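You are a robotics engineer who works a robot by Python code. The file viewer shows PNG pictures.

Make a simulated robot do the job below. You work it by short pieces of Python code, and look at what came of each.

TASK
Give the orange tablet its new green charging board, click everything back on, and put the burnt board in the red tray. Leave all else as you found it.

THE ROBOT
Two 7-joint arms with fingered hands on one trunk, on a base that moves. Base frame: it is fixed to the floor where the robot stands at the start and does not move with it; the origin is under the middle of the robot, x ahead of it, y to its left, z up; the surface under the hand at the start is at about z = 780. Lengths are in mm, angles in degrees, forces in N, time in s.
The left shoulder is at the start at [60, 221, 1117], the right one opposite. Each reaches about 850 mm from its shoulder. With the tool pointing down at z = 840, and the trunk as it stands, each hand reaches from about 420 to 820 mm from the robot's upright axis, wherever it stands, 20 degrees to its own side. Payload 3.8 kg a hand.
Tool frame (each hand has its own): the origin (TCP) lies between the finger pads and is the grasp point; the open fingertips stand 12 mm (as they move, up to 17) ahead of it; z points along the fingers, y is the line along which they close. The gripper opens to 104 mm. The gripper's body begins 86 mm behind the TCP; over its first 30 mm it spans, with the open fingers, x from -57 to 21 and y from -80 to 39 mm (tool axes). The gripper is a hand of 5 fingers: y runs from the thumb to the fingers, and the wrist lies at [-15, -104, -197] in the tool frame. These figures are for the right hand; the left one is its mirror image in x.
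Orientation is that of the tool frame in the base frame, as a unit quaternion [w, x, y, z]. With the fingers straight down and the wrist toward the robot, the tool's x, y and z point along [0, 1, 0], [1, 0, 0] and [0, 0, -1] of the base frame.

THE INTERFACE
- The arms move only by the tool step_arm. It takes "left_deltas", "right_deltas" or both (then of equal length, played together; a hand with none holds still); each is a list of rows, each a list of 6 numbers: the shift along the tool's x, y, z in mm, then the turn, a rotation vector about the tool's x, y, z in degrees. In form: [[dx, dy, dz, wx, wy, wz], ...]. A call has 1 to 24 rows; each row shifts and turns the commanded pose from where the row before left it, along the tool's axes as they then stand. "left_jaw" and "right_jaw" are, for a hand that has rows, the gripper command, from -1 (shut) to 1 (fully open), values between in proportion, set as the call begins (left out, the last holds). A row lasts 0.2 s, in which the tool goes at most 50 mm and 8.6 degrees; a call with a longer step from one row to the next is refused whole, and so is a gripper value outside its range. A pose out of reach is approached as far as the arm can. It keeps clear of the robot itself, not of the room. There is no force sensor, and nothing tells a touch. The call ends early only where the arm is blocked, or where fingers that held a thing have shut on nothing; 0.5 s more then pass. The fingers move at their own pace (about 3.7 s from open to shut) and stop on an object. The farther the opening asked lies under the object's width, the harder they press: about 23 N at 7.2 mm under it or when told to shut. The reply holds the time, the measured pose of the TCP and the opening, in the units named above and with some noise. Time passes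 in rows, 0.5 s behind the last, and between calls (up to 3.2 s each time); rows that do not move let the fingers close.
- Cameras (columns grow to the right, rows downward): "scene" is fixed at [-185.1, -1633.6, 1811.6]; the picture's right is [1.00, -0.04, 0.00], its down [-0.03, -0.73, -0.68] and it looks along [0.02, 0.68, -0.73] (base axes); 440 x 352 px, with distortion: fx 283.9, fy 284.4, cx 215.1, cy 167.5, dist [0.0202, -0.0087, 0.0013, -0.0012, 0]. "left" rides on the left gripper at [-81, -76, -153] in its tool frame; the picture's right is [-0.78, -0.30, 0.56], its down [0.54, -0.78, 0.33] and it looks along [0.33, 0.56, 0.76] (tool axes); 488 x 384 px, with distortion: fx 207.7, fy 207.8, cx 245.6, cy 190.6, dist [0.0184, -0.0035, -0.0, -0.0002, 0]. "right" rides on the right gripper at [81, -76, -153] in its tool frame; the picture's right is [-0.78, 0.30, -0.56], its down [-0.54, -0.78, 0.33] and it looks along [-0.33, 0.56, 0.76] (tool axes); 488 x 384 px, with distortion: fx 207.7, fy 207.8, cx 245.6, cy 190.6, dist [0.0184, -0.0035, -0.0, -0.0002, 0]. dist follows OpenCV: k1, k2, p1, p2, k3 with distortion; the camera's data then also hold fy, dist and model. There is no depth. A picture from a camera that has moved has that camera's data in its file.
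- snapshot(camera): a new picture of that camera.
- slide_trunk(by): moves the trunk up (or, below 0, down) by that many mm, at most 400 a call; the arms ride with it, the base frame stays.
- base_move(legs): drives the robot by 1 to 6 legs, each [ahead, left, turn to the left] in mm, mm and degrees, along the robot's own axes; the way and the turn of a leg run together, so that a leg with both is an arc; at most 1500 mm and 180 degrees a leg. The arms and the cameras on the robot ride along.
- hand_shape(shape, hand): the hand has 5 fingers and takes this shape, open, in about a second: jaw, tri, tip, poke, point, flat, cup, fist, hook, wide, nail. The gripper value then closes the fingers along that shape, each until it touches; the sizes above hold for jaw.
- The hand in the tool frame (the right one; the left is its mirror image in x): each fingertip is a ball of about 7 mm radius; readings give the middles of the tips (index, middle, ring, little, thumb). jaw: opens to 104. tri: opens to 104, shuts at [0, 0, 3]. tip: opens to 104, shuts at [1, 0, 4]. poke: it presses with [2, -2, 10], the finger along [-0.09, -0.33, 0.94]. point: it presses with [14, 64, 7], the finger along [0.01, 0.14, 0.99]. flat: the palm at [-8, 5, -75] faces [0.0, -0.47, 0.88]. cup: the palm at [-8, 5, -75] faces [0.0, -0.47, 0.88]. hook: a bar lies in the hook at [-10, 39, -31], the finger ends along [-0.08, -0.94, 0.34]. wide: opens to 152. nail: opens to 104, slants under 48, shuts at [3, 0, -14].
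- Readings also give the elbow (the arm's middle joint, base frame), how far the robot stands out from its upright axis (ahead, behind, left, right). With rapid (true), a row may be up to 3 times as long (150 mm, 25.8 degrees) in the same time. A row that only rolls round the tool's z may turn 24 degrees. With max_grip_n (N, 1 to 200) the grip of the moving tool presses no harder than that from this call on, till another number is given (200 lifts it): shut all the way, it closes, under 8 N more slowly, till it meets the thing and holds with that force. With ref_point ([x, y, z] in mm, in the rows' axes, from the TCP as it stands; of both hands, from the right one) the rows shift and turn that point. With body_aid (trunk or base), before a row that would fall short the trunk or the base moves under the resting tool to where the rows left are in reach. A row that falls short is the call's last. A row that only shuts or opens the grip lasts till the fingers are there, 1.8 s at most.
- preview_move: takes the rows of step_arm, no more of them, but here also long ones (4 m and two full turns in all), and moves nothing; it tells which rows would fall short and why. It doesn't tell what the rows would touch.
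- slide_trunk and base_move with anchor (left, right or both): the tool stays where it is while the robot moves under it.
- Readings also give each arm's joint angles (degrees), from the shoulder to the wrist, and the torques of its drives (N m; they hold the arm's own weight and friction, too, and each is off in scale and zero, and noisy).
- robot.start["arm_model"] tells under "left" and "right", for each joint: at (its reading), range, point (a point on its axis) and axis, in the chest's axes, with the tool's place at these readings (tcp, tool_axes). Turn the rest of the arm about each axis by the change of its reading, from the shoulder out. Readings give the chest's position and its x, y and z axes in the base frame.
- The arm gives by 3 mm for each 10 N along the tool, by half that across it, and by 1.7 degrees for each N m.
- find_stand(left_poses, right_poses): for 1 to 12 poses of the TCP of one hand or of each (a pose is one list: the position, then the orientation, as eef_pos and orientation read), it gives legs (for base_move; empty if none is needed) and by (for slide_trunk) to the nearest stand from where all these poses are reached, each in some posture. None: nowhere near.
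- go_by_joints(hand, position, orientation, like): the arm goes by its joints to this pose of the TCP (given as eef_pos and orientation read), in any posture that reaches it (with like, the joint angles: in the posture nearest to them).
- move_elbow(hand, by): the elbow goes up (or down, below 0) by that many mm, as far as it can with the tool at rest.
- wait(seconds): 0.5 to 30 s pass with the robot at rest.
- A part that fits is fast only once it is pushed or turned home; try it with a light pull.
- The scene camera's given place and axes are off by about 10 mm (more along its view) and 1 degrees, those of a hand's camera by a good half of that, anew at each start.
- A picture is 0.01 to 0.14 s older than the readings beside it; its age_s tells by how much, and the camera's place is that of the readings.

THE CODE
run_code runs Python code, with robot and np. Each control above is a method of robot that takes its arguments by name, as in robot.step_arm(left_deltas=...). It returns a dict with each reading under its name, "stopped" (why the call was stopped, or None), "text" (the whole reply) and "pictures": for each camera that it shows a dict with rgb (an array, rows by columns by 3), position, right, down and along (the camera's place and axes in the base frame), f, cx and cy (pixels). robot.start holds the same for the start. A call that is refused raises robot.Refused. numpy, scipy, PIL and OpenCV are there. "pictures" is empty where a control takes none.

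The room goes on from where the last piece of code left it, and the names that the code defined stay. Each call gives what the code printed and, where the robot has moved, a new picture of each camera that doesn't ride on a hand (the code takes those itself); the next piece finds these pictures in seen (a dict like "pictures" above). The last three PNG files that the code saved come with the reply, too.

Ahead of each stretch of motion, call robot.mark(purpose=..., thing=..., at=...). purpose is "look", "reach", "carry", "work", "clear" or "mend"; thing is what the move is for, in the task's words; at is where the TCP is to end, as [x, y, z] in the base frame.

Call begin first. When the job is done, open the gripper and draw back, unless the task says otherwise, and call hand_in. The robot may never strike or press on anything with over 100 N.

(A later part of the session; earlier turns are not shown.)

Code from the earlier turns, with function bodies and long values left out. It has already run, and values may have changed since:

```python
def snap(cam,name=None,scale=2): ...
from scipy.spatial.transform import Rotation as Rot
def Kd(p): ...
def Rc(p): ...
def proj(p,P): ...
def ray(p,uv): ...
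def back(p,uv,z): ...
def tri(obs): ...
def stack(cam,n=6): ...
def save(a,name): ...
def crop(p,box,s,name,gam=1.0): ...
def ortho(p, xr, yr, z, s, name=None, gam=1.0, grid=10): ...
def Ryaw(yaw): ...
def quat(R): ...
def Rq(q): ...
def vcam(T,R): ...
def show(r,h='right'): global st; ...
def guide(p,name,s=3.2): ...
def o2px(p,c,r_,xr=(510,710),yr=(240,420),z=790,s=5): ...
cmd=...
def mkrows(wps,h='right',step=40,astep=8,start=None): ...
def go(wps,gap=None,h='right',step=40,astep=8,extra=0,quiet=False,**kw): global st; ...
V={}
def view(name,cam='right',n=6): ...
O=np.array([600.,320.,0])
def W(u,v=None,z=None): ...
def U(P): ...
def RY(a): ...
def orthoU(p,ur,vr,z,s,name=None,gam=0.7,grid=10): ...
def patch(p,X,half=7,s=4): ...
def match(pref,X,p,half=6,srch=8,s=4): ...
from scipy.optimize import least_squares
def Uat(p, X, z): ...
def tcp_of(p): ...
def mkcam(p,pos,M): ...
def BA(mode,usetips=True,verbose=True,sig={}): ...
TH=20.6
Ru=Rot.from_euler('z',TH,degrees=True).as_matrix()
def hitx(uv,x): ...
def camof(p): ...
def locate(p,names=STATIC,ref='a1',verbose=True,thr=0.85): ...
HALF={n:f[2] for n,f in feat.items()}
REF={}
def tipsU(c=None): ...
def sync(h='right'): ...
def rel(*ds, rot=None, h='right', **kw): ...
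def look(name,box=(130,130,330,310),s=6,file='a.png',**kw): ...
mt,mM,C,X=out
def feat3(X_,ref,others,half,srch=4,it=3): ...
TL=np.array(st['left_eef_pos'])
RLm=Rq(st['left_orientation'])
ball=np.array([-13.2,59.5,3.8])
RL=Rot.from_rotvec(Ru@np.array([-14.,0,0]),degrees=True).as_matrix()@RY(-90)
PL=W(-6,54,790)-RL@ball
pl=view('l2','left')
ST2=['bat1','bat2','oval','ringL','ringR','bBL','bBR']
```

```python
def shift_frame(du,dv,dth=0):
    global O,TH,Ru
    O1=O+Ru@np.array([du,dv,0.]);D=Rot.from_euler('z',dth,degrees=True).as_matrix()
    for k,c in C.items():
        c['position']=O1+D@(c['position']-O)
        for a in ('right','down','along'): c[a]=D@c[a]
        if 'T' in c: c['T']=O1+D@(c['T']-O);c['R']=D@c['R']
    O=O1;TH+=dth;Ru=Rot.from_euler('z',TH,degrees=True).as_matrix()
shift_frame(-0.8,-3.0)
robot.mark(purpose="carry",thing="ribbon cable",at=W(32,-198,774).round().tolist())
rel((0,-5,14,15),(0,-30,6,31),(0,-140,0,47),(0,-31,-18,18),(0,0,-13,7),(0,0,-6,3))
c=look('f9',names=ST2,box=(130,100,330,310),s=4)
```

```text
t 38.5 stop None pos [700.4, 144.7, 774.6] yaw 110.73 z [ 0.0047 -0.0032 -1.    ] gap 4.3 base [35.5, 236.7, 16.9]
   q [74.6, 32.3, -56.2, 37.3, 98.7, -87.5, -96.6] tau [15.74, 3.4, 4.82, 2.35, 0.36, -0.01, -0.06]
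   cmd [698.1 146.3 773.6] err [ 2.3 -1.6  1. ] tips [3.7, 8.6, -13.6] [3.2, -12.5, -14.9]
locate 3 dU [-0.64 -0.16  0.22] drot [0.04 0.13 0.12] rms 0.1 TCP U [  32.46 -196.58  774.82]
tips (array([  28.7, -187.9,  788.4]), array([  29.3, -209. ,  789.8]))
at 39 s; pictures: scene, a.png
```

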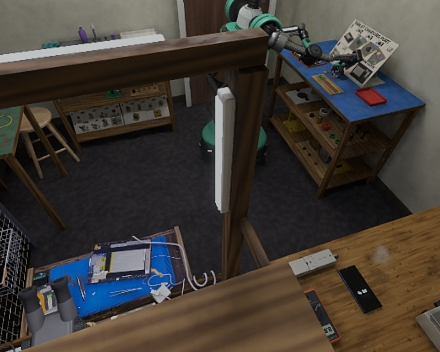

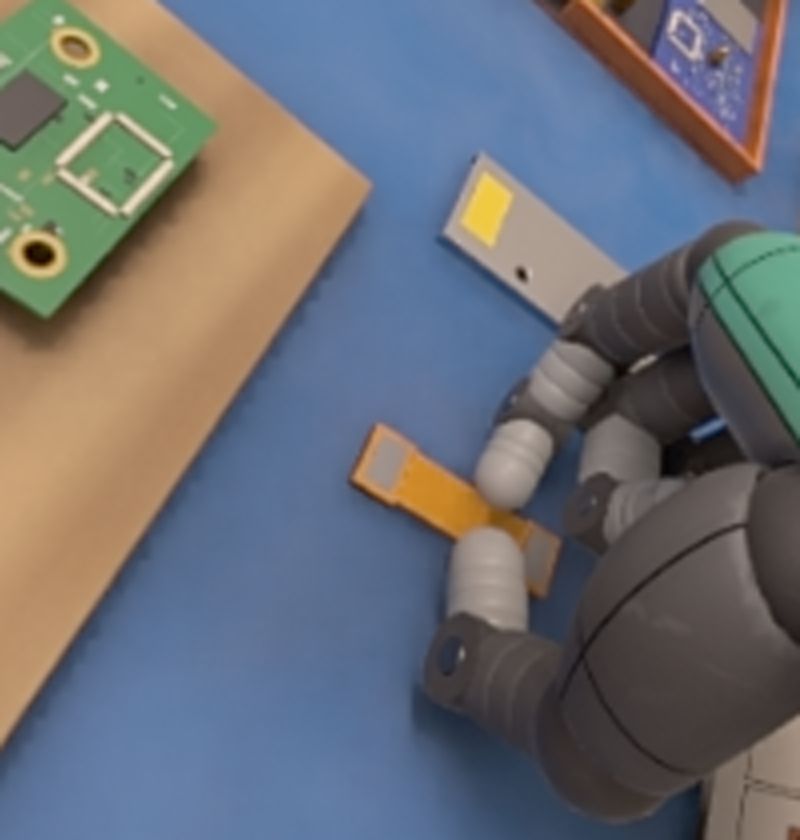

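```python
robot.mark(purpose="clear",thing="ribbon cable",at=W(32,-195,798).round().tolist())
rel((0,0,0),gap=27,quiet=True)
rel((0,0,8,8),(-2,4,16,17),quiet=True)
c=look('f10',names=ST2,box=(60,60,330,310),s=4)
save(np.hstack([orthoU(C[k],(-82,-10),(-32,36),790,7) for k in ('a1','f2','a9')]),'b.png')
crop(V['a9'],(185,55,285,150),12,'c.png',0.5)
```

```text
locate 3 dU [ 0.56 -0.52 -0.23] drot [0.   0.05 0.13] rms 0.09 TCP U [  29.72 -191.5   798.57]
tips (array([  27. , -171.1,  812.5]), array([  28.1, -212.2,  813.3]))
at 41 s; pictures: scene, a.png, b.png, c.png
```

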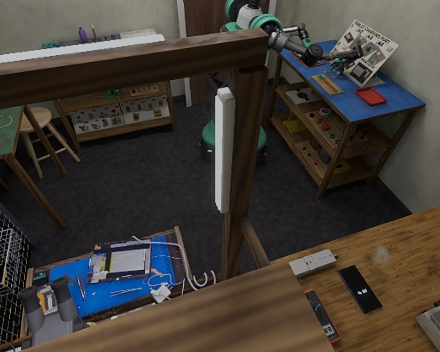

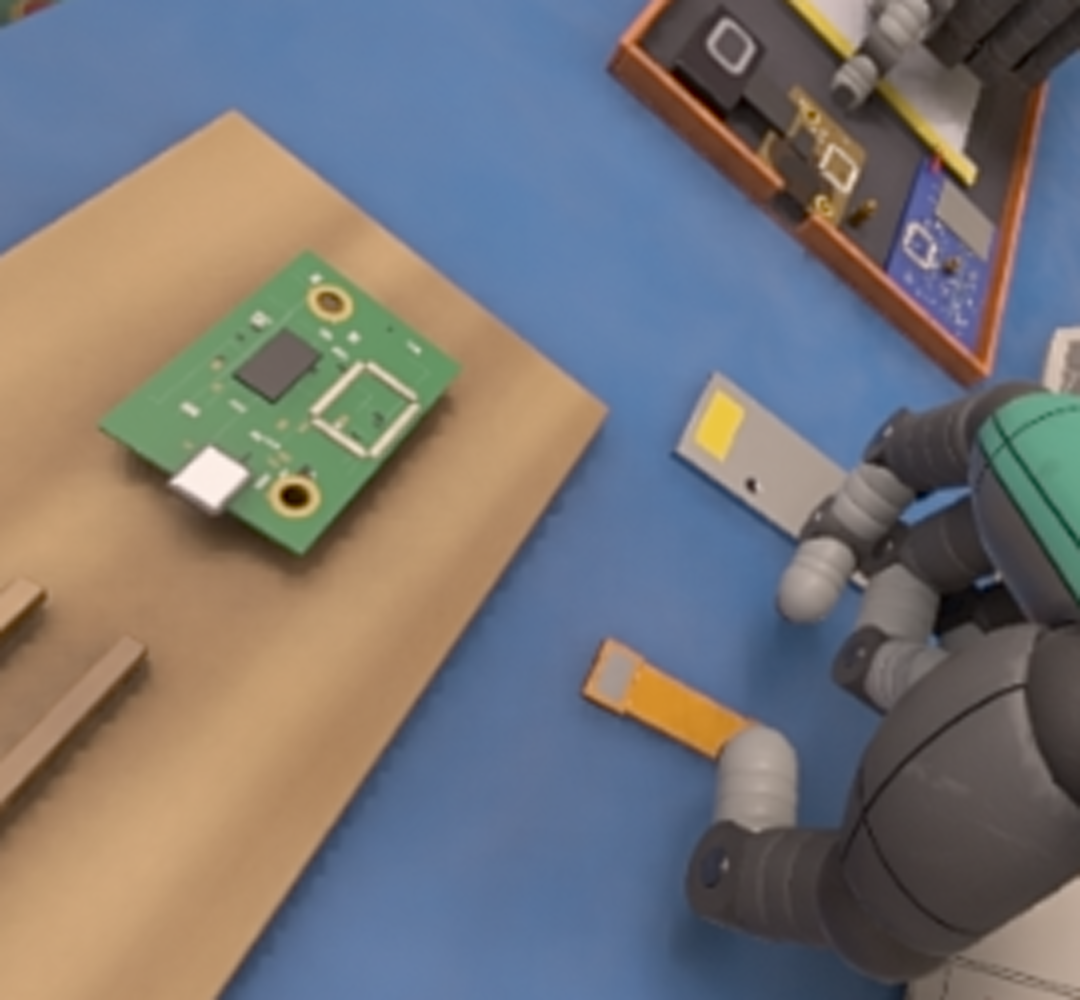

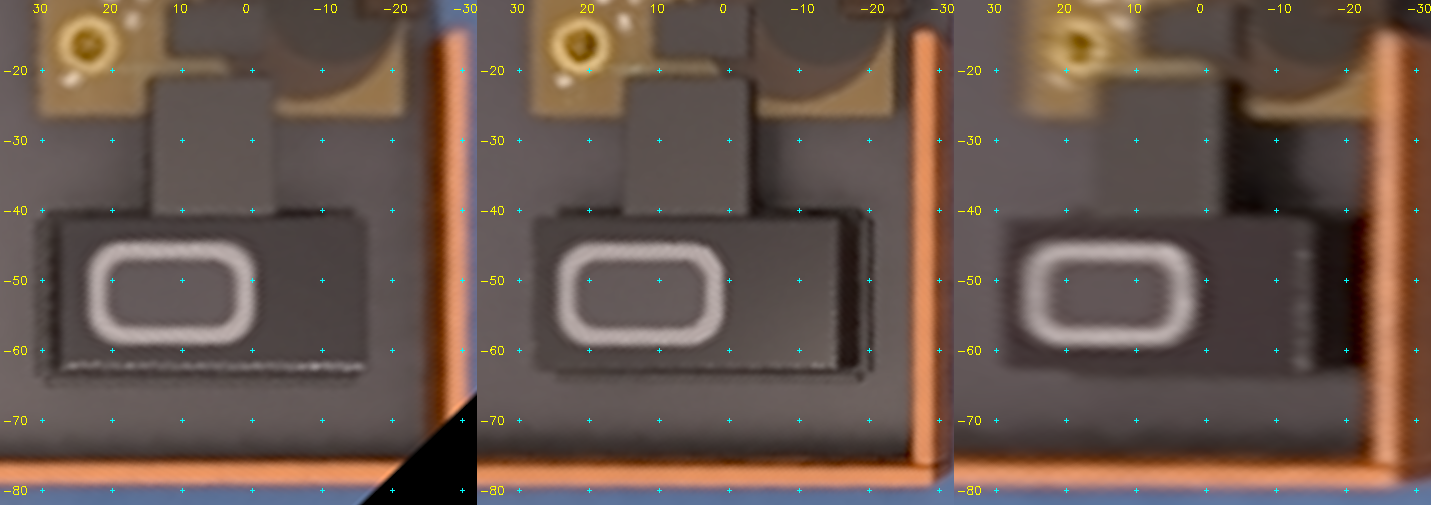

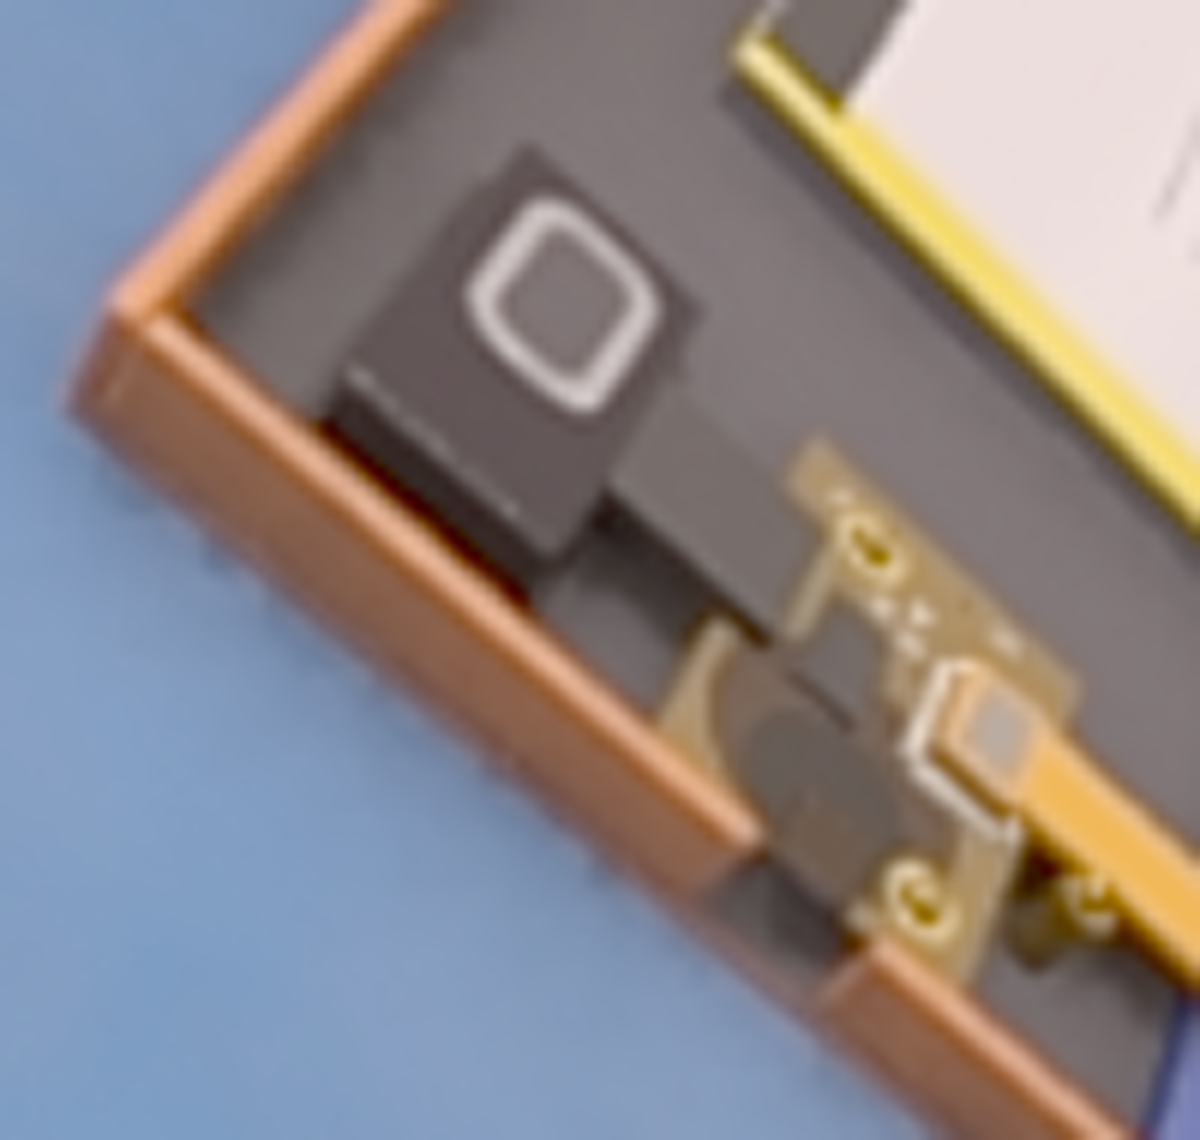

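```python
s6=V['f6']['st'];TL=np.array(s6['left_eef_pos']);RLm=Rq(s6['left_orientation']);c6=camof(V['f6'])
def hitL(uv,x):
    o=RLm.T@(c6['position']-TL);v=RLm.T@ray(c6,uv);return (o+v*(x-o[0])/v[0]).round(1)
for n,(a,b),x in [('idxMCP',(885,275),-10),('midMCP',(952,355),10),('ringMCP',(1020,415),28),('midPIP',(780,510),10),('ringPIP',(830,540),27),('litPIP',(895,552),41),('idxPIP',(735,450),-12)]:
    print(n,hitL((a/4+100,b/4),x))
print('mid DIP right',hitx((130+868/6,130+565/6),-2).round(1),'mid PIP right',hitx((130+912/6,130+402/6),-2).round(1))
TL=np.array(st['left_eef_pos']);RLm=Rq(st['left_orientation'])
print([U(TL+RLm@np.array(t)).round(1) for t in ([-14,63,-1],[-12,52,-45],[-10,46,-90])])
pl=view('l3','left');crop(pl,(120,20,320,200),6,'b.png',0.7)
```

```text
idxMCP [-10.   22.9 -80.2]
midMCP [ 10.   31.9 -79.6]
ringMCP [ 28.   38.2 -81.5]
midPIP [ 10.   27.3 -32.7]
ringPIP [ 27.   22.7 -34.8]
litPIP [ 41.   24.  -43.7]
idxPIP [-12.   39.4 -37.7]
mid DIP right [ -2.    0.7 -34.2] mid PIP right [ -2.   27.8 -35.2]
[array([ -7.5,  54.1, 789. ]), array([ -5.4,  75.9, 828.9]), array([ -3.4,  93. , 870.9])]
at 41 s; pictures: b.png
```

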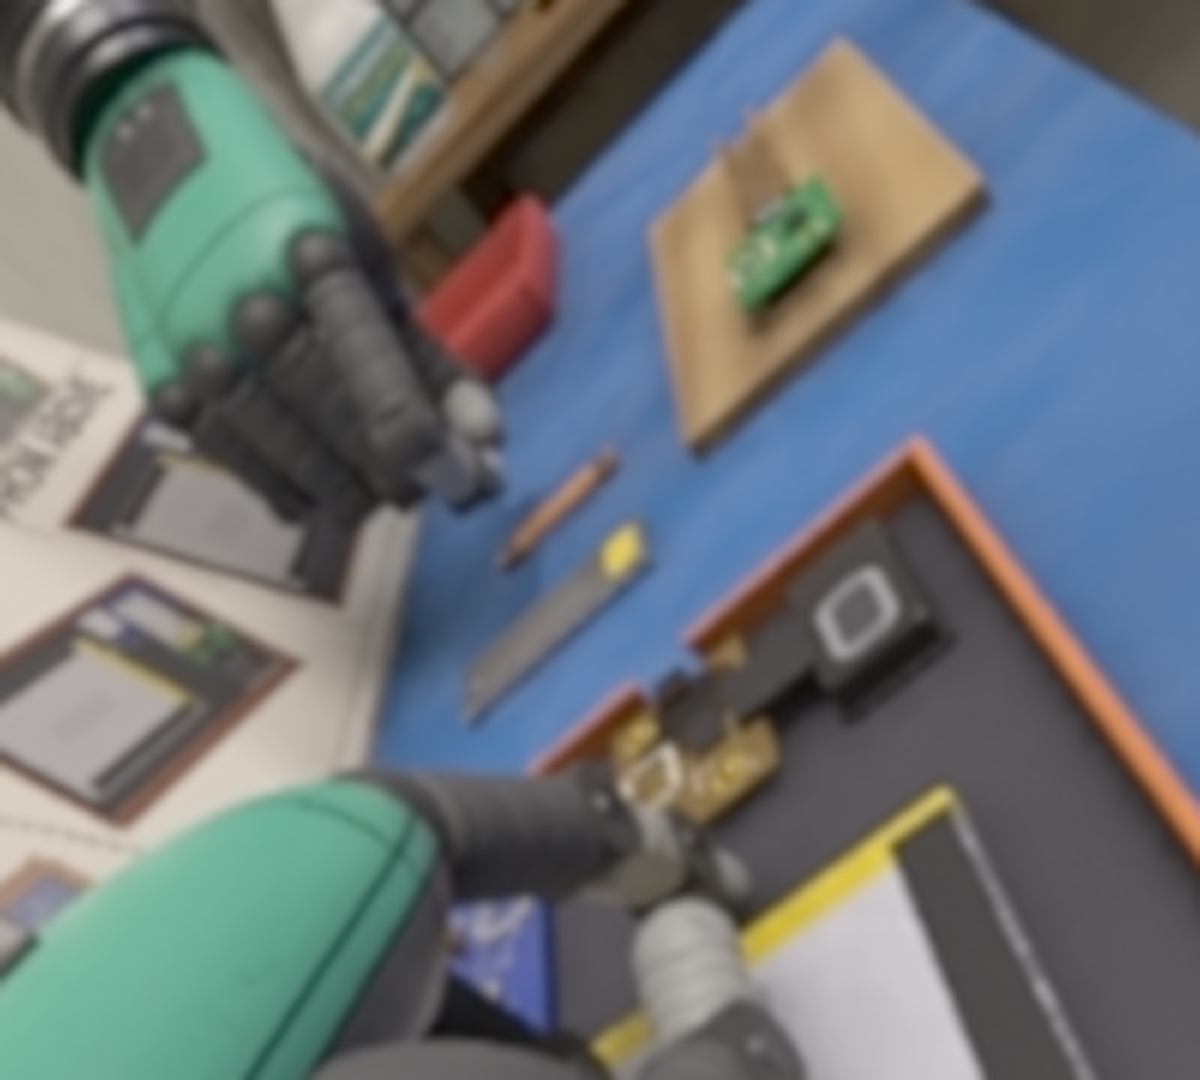

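```python
def to(u,v,z,via=(),c=None,**kw):
    # bring the camera-located TCP to (u,v,z); via: intermediate points in the same frame
    c=c or C[list(C)[-1]];cur=U(c['T']);ds=[]
    for w in list(via)+[(u,v,z,kw.pop('last',15))]:
        ds.append(tuple(np.array(w[:3])-cur)+tuple(w[3:]));cur=np.array(w[:3],float)
    return rel(*ds,**kw)
robot.mark(purpose="reach",thing="speaker",at=W(-29,7,780).round().tolist())
to(-29,6.8,795,via=[(20,-160,806,35),(-23,-18,806,40)],gap=27)
ST3=['bat1','bat2','oval','ringL','ringR','bBL','bBR']
c=look('s1',names=ST3,box=(130,100,350,310),s=5)
```

```text
t 42.8 stop None pos [569.3, 313.2, 793.0] yaw 110.73 z [ 0.0034 -0.0075 -1.    ] gap 27.6 base [35.5, 236.8, 16.9]
   q [67.3, 35.3, -62.3, 81.1, 93.8, -72.1, -59.5] tau [13.67, 3.26, 7.07, 2.78, 0.34, 0.51, 0.0]
   cmd [570.1 314.3 794. ] err [-0.8 -1.1 -1. ] tips [2.6, 20.3, -14.0] [1.7, -20.8, -14.6]
locate 4 dU [1.17 0.22 0.6 ] drot [0.03 0.06 0.21] rms 0.04 TCP U [-29.16   7.65 793.6 ]
tips (array([-31.9,  28. , 807.4]), array([-30.7, -13. , 808.4]))
at 43 s; pictures: scene, a.png
```

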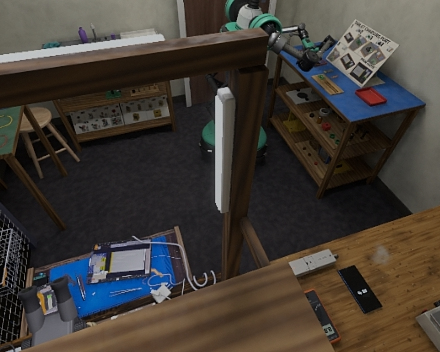

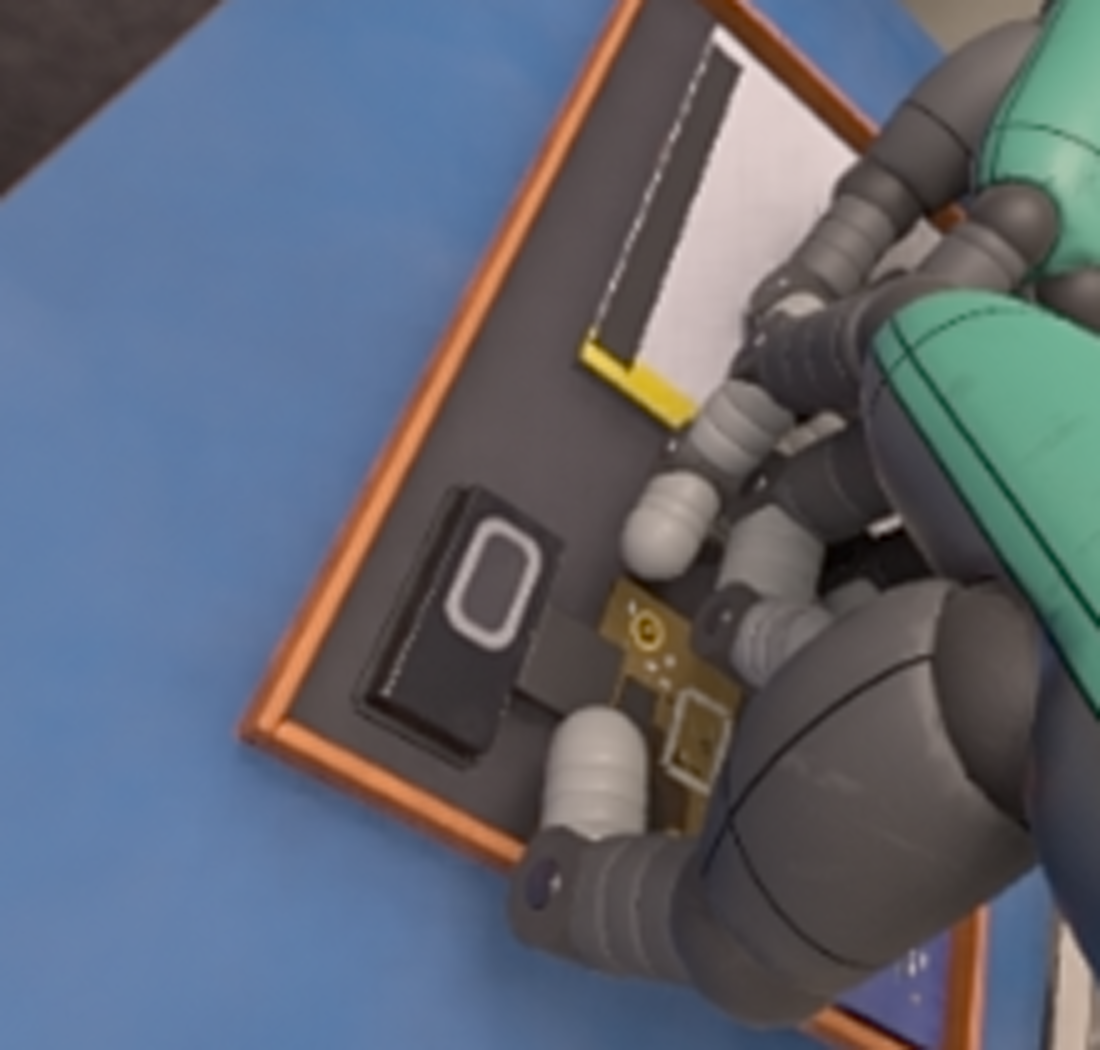

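```python
to(-30.2,6.8,778.3,via=[(-30.2,6.8,786,8)],last=4)
c=look('s2',names=ST3,file=None)
rel((0,0,0),gap=0,max_grip_n=14)
c=look('s3',names=ST3,box=(150,120,330,310),s=6)
pl=view('l4','left');crop(pl,(190,70,300,180),9,'b.png',0.6)
```

```text
t 43.7 stop None pos [571.2, 311.4, 783.0] yaw 110.62 z [ 0.0106 -0.0021 -0.9999] gap 28.0 base [35.5, 236.7, 16.8]
   q [66.2, 35.0, -62.4, 80.2, 93.3, -71.1, -60.6] tau [11.12, 1.55, 4.46, 1.54, -0.2, 0.27, -0.07]
   cmd [569.4 313.1 778.7] err [ 1.8 -1.7  4.3] tips [2.6, 20.3, -14.0] [1.7, -20.8, -14.6]
locate 3 dU [-0.68  0.79 -0.27] drot [-0.17  0.03  0.2 ] rms 0.05 TCP U [-29.86   5.87 782.73]
tips (array([-32.7,  26.3, 796.5]), array([-31.6, -14.8, 797.5]))
t 45.2 stop None pos [570.9, 312.3, 780.3] yaw 110.73 z [ 0.0066 -0.0029 -1.    ] gap 13.4 base [35.5, 236.8, 16.9]
   q [66.1, 34.9, -62.5, 80.1, 93.4, -71.1, -60.8] tau [12.14, 3.27, 4.5, 0.9, -0.04, 0.1, -0.09]
   cmd [569.4 313.1 778.7] err [ 1.5 -0.8  1.6] tips [3.2, 14.3, -12.8] [2.3, -14.9, -15.3]
locate 3 dU [-0.48  0.86  0.21] drot [-0.08  0.03  0.17] rms 0.07 TCP U [-29.63   6.9  780.51]
tips (array([-33. ,  21.3, 793.2]), array([-31.9,  -7.9, 795.9]))
at 45 s; pictures: scene, a.png, b.png
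```

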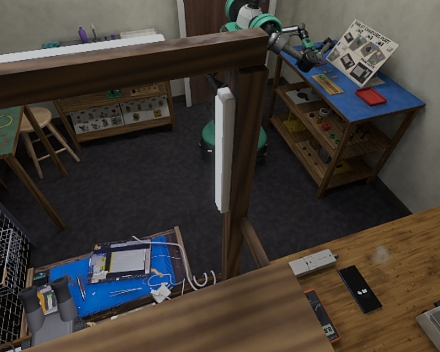

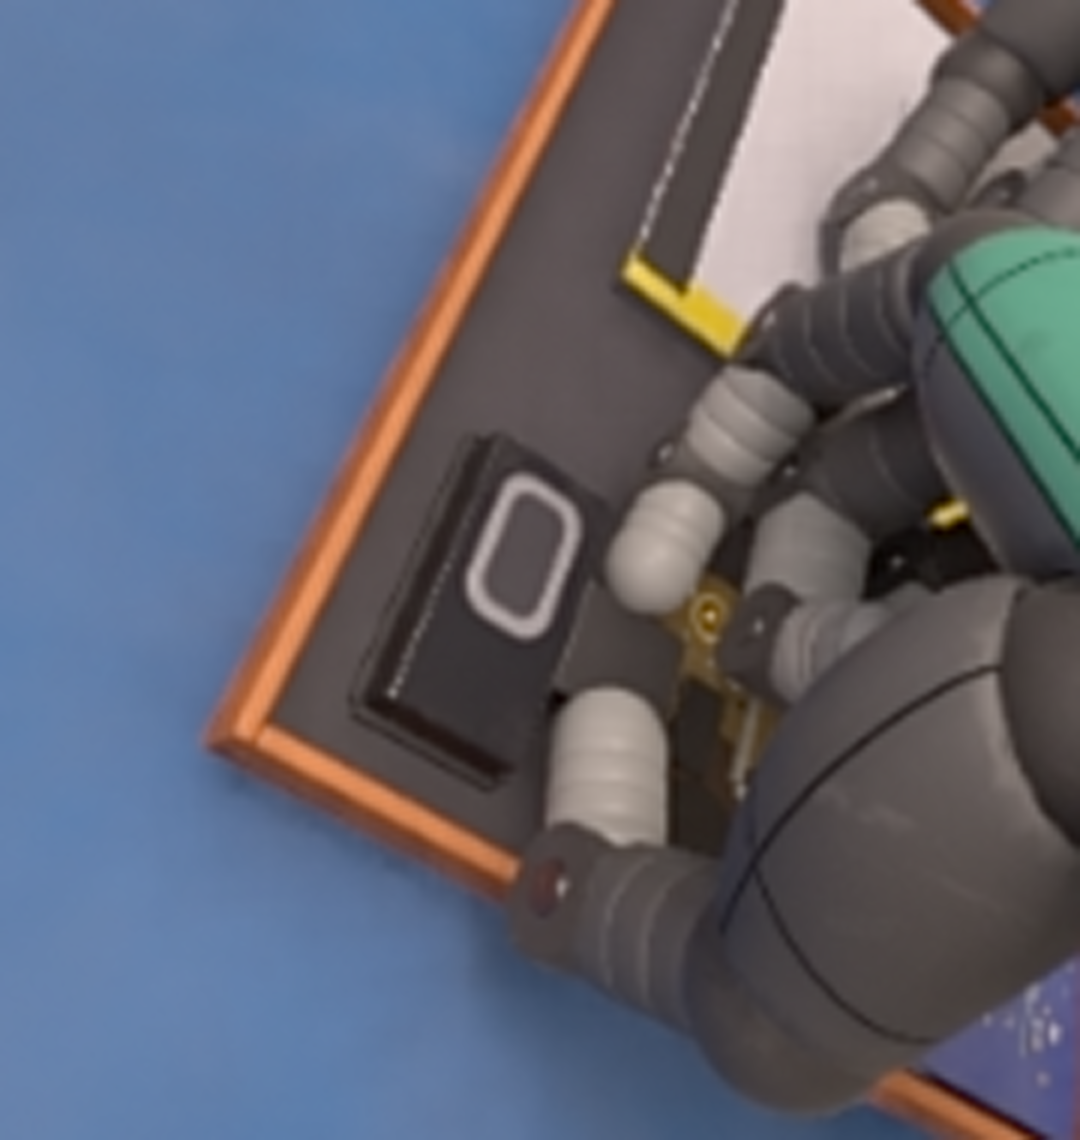

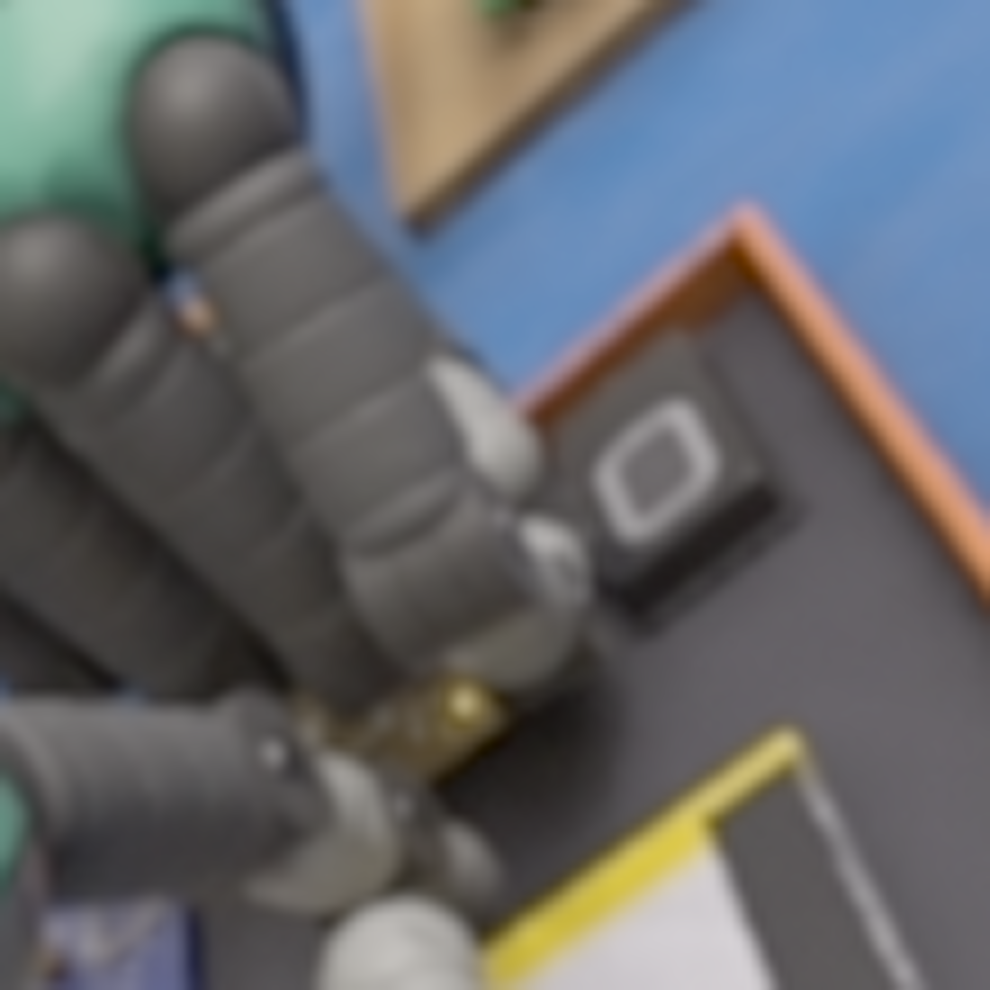

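```python
robot.mark(purpose="work",thing="speaker: pull out of its cradle",at=W(-30,7,792).round().tolist())
rel((0,0,13,2.6));print(st['left_eef_pos'],st['left_fingertips'][0],st['left_joint torques'])
c=look('s4',names=['bat1','bat2','ringL','bBL'],box=(150,120,330,310),s=6)
pl=view('l5','left');crop(pl,(190,70,300,180),9,'b.png',0.6)
```

```text
t 46.7 stop None pos [570.2, 311.3, 791.8] yaw 110.73 z [ 0.0047 -0.0032 -1.    ] gap 11.8 base [35.5, 236.7, 16.9]
   q [66.7, 35.5, -61.9, 81.3, 93.6, -72.0, -59.7] tau [13.51, 0.86, 6.82, 2.95, 0.37, 0.52, -0.08]
   cmd [569.4 313.1 791.7] err [ 0.8 -1.8  0.1] tips [4.8, 12.5, -13.1] [3.6, -15.8, -15.1]
[566.5, 427.2, 771.6] [-14.4, 62.0, 0.2] [12.16, 1.27, 3.48, 4.41, -0.27, 0.02, -0.26]
locate 2 dU [ 0.02  0.1  -0.04] drot [-0.11  0.    0.14] rms 0.03 TCP U [-30.14   5.44 791.76]
tips (array([-35. ,  18. , 804.8]), array([-33.7, -10.3, 807. ]))
at 47 s; pictures: scene, a.png, b.png
```

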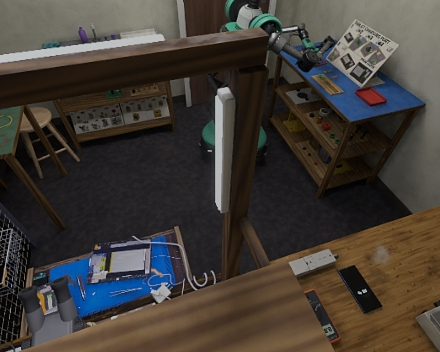

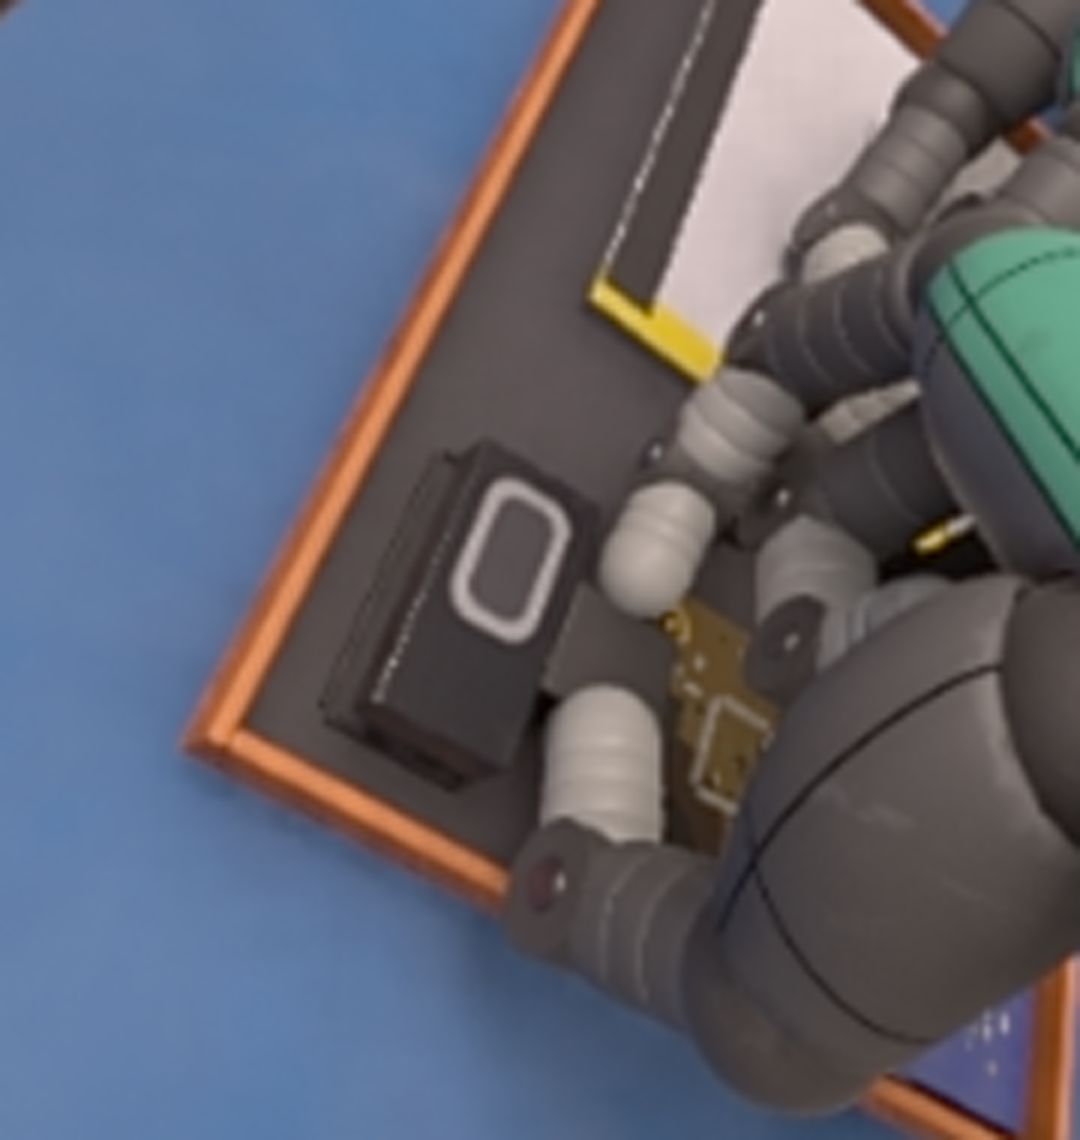

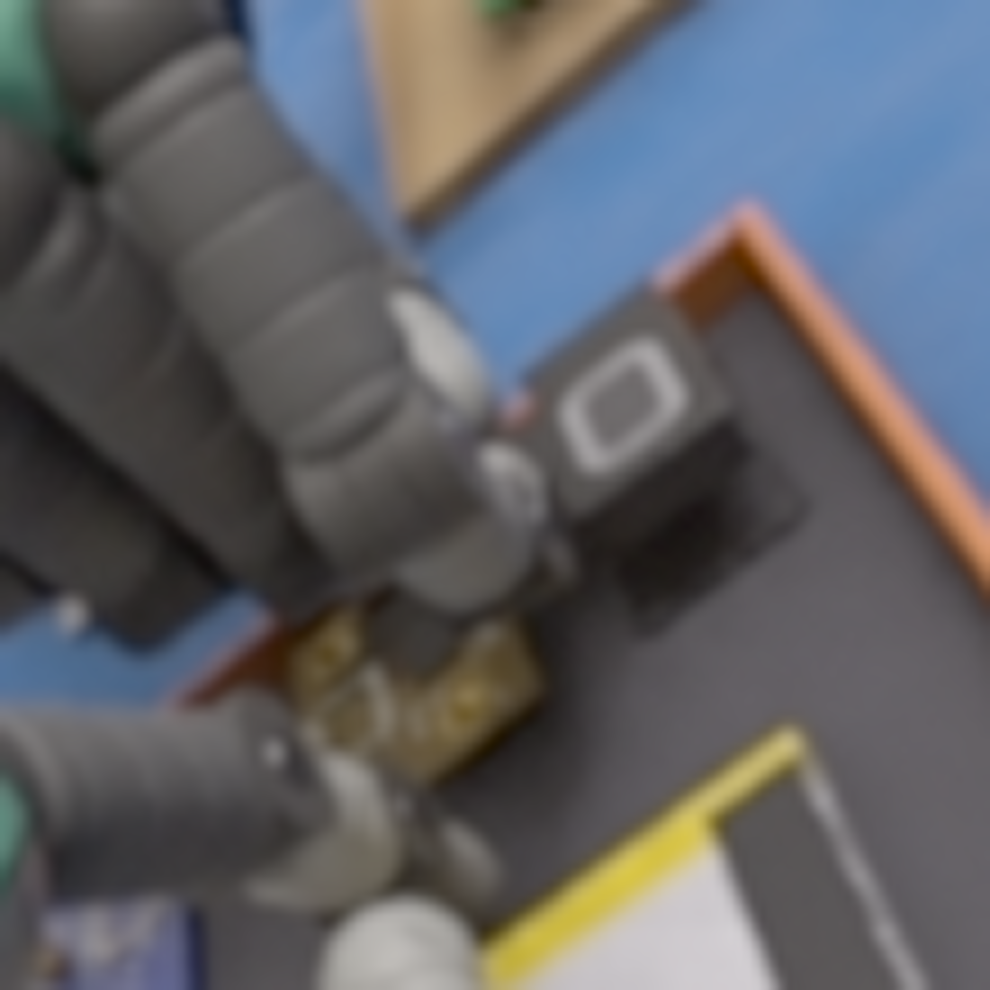

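```python
robot.mark(purpose="carry",thing="speaker",at=W(-30,-83,778).round().tolist())
to(-30,-83,777.6,via=[(-30,2,802,11),(-30,-15,806,18),(-30,-65,805,26),(-30,-83,794,22),(-30,-83,783,6)],last=2.8)
ST4=['bat1','bat2','ringL','ringR','bBL','bBR']
c=look('s5',names=ST4,box=(150,60,350,310),s=5)
def locL(p,names):
    c=dict(p);u_,_,v_=np.linalg.svd(Rc(p));M0=u_@v_
    def cam(d): return mkcam(p,p['position']+d[:3],M0@Rot.from_rotvec(d[3:],degrees=True).as_matrix())
    for it in range(2):
        ob=[]
        for n in names:
            uv,s=match(C[REF.get(n,'a1')],X[n],c,HALF[n],12 if it==0 else 4)
            if uv is not None and s>0.72: ob.append((n,uv))
        P=W(np.array([X[n] for n,_ in ob]));uv=np.array([o[1] for o in ob])
        s=least_squares(lambda d:np.r_[((proj(cam(d),P)-uv)/0.3).ravel(),d[:3]/5,d[3:]/0.7],np.zeros(6),loss='soft_l1');c=cam(s.x)
    print('left',[n for n,_ in ob],s.x.round(2),(0.3*s.fun[:-6]).round(1));return c
cl=locL(V['l3'],['bat1','bat2','tx1','tx2','oval','ringL','ringR','bBL'])
for n,a,b in [('DIP',(259,195),(252.4,133)),('PIP',(276,173),(247,125))]:
    P,e=tri([(C['s4'],a),(cl,b)]);print(n,(C['s4']['R'].T@(P-C['s4']['T'])).round(1),e,hitx(a,11).round(1))
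```

```text
t 48.8 stop None pos [601.9, 228.7, 779.6] yaw 110.73 z [ 0.0047 -0.0032 -1.    ] gap 11.7 base [35.5, 236.8, 16.9]
   q [64.4, 43.4, -59.1, 78.0, 98.9, -74.9, -71.0] tau [13.23, 4.93, 6.24, 2.6, 0.27, 0.22, 0.06]
   cmd [600.6 230.4 777.6] err [ 1.3 -1.7  2. ] tips [4.8, 12.5, -13.1] [3.6, -15.8, -15.1]
locate 3 dU [-0.61 -0.77 -0.62] drot [-0.09 -0.    0.24] rms 0.06 TCP U [-30.15 -83.9  778.98]
tips (array([-35.1, -71.3, 792. ]), array([-33.7, -99.6, 794.2]))
left ['bat1', 'bat2', 'oval', 'bBL'] [-2.25  7.45  1.5   0.11  0.6   0.1 ] [ 0.   0.1  0.  -0.   0.3 -0.  -0.5 -0.1]
DIP [  8.4  33.3 -11.1] [array([-1.2, -0.5]), array([-1.2,  0.3])] [ 11.   28.1 -18.3]
PIP [ 11.   50.4 -30.5] [array([-2.9, -1.1]), array([-3.1,  0.6])] [ 11.   46.2 -35.7]
at 49 s; pictures: scene, a.png
```

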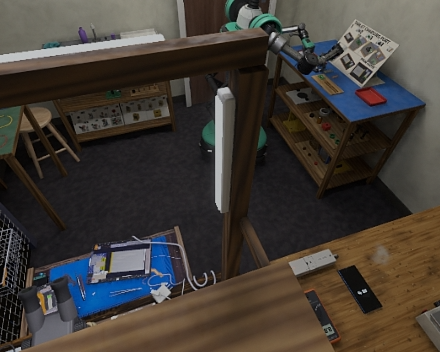

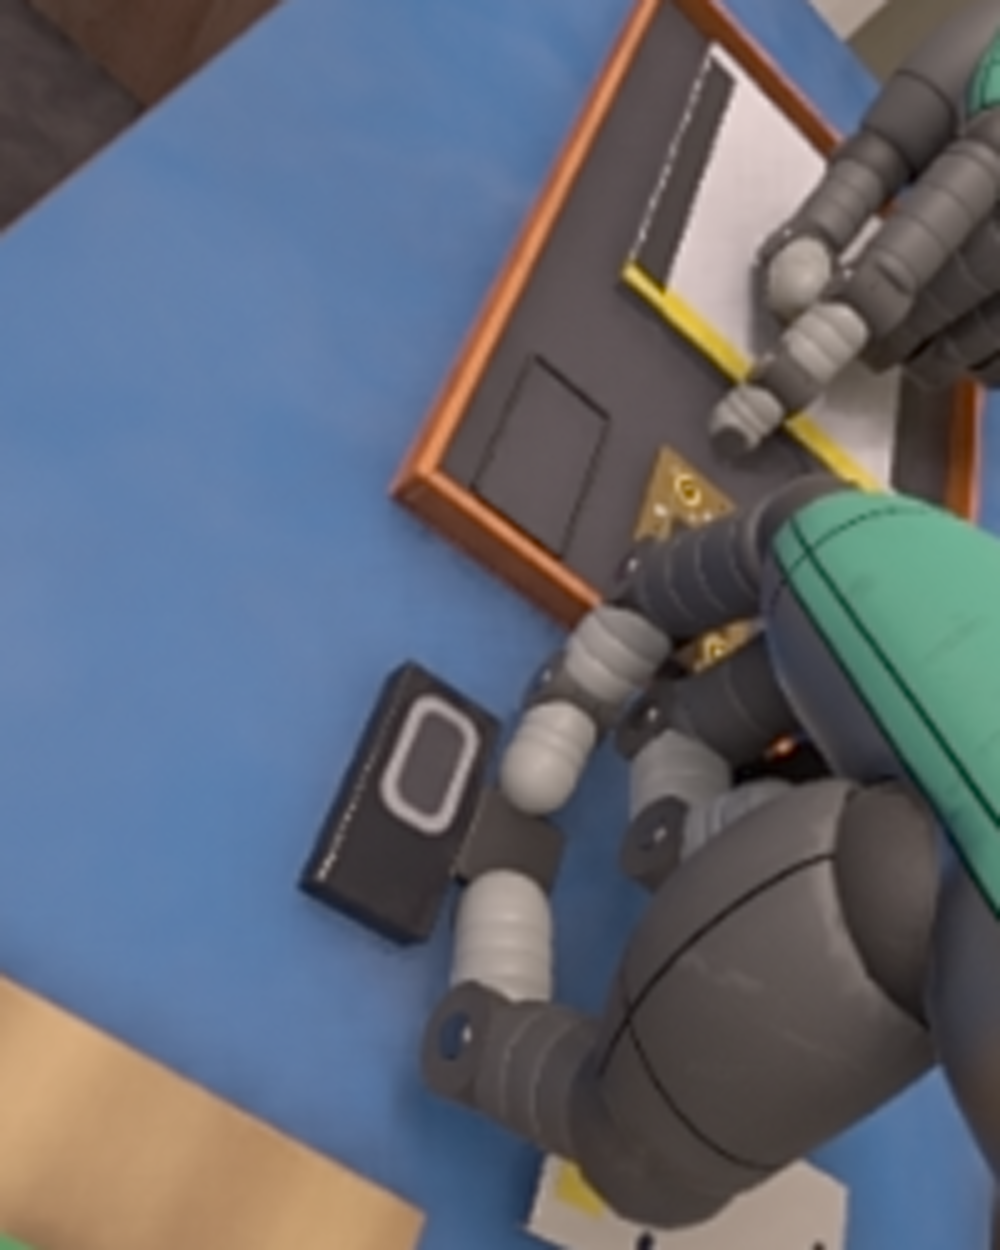

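```python
robot.mark(purpose="clear",thing="speaker",at=W(-30,-83,800).round().tolist())
rel((0,0,0),gap=27,quiet=True)
rel((1,0,8,8),(2,2,16,17),quiet=True)
c=look('s6',names=ST4,box=(150,60,350,330),s=4,file='b.png')
def toY(u,v,z,yaw,via=(),c=None,last=15,**kw):
    c=c or C[list(C)[-1]];off=cmd['right'][0]-c['T']
    w=[(W(*p[:3])+off,RY(p[3]) if np.isscalar(p[3]) else p[3],p[4]) for p in list(via)+[(u,v,z,yaw,last)]]
    return go(w,**kw)
robot.mark(purpose="reach",thing="burnt board",at=W(-7,9,778).round().tolist())
toY(-7.2,9,795,0,via=[(-22,-55,808,60,40),(-10,2,806,8,40)],gap=44)
c=look('b1',names=ST4+['canBL','canBR','canTL','canTR'],box=(130,100,350,340),s=5)
save(orthoU(c,(-80,85),(-35,70),787,6),'c.png')
```

```text
locate 3 dU [-0.98  0.73  0.49] drot [0.1  0.02 0.17] rms 0.02 TCP U [-27.09 -80.92 801.59]
tips (array([-30.1, -60.1, 815.9]), array([ -28.7, -102.4,  816.5]))
t 54.3 stop None pos [589.7, 322.8, 794.6] yaw 20.52 z [ 0.0066 -0.0046 -1.    ] gap 43.6 base [35.5, 236.8, 16.9]
   q [61.0, 35.7, -65.3, 104.7, 28.5, -76.7, 58.2] tau [12.73, 1.03, 6.89, 2.48, -0.85, 0.49, -0.02]
   cmd [589.7 324.5 795. ] err [-0.  -1.7 -0.4] tips [1.4, 28.3, -14.0] [0.9, -29.5, -14.1]
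locate 8 dU [ 0.63 -0.79  0.22] drot [-0.22  0.2   0.3 ] rms 0.13 TCP U [ -7.23   8.45 794.82]
tips (array([ 21.1,  10.1, 808.8]), array([-36.7,   9.4, 808.9]))
at 54 s; pictures: scene, b.png, a.png, c.png
```

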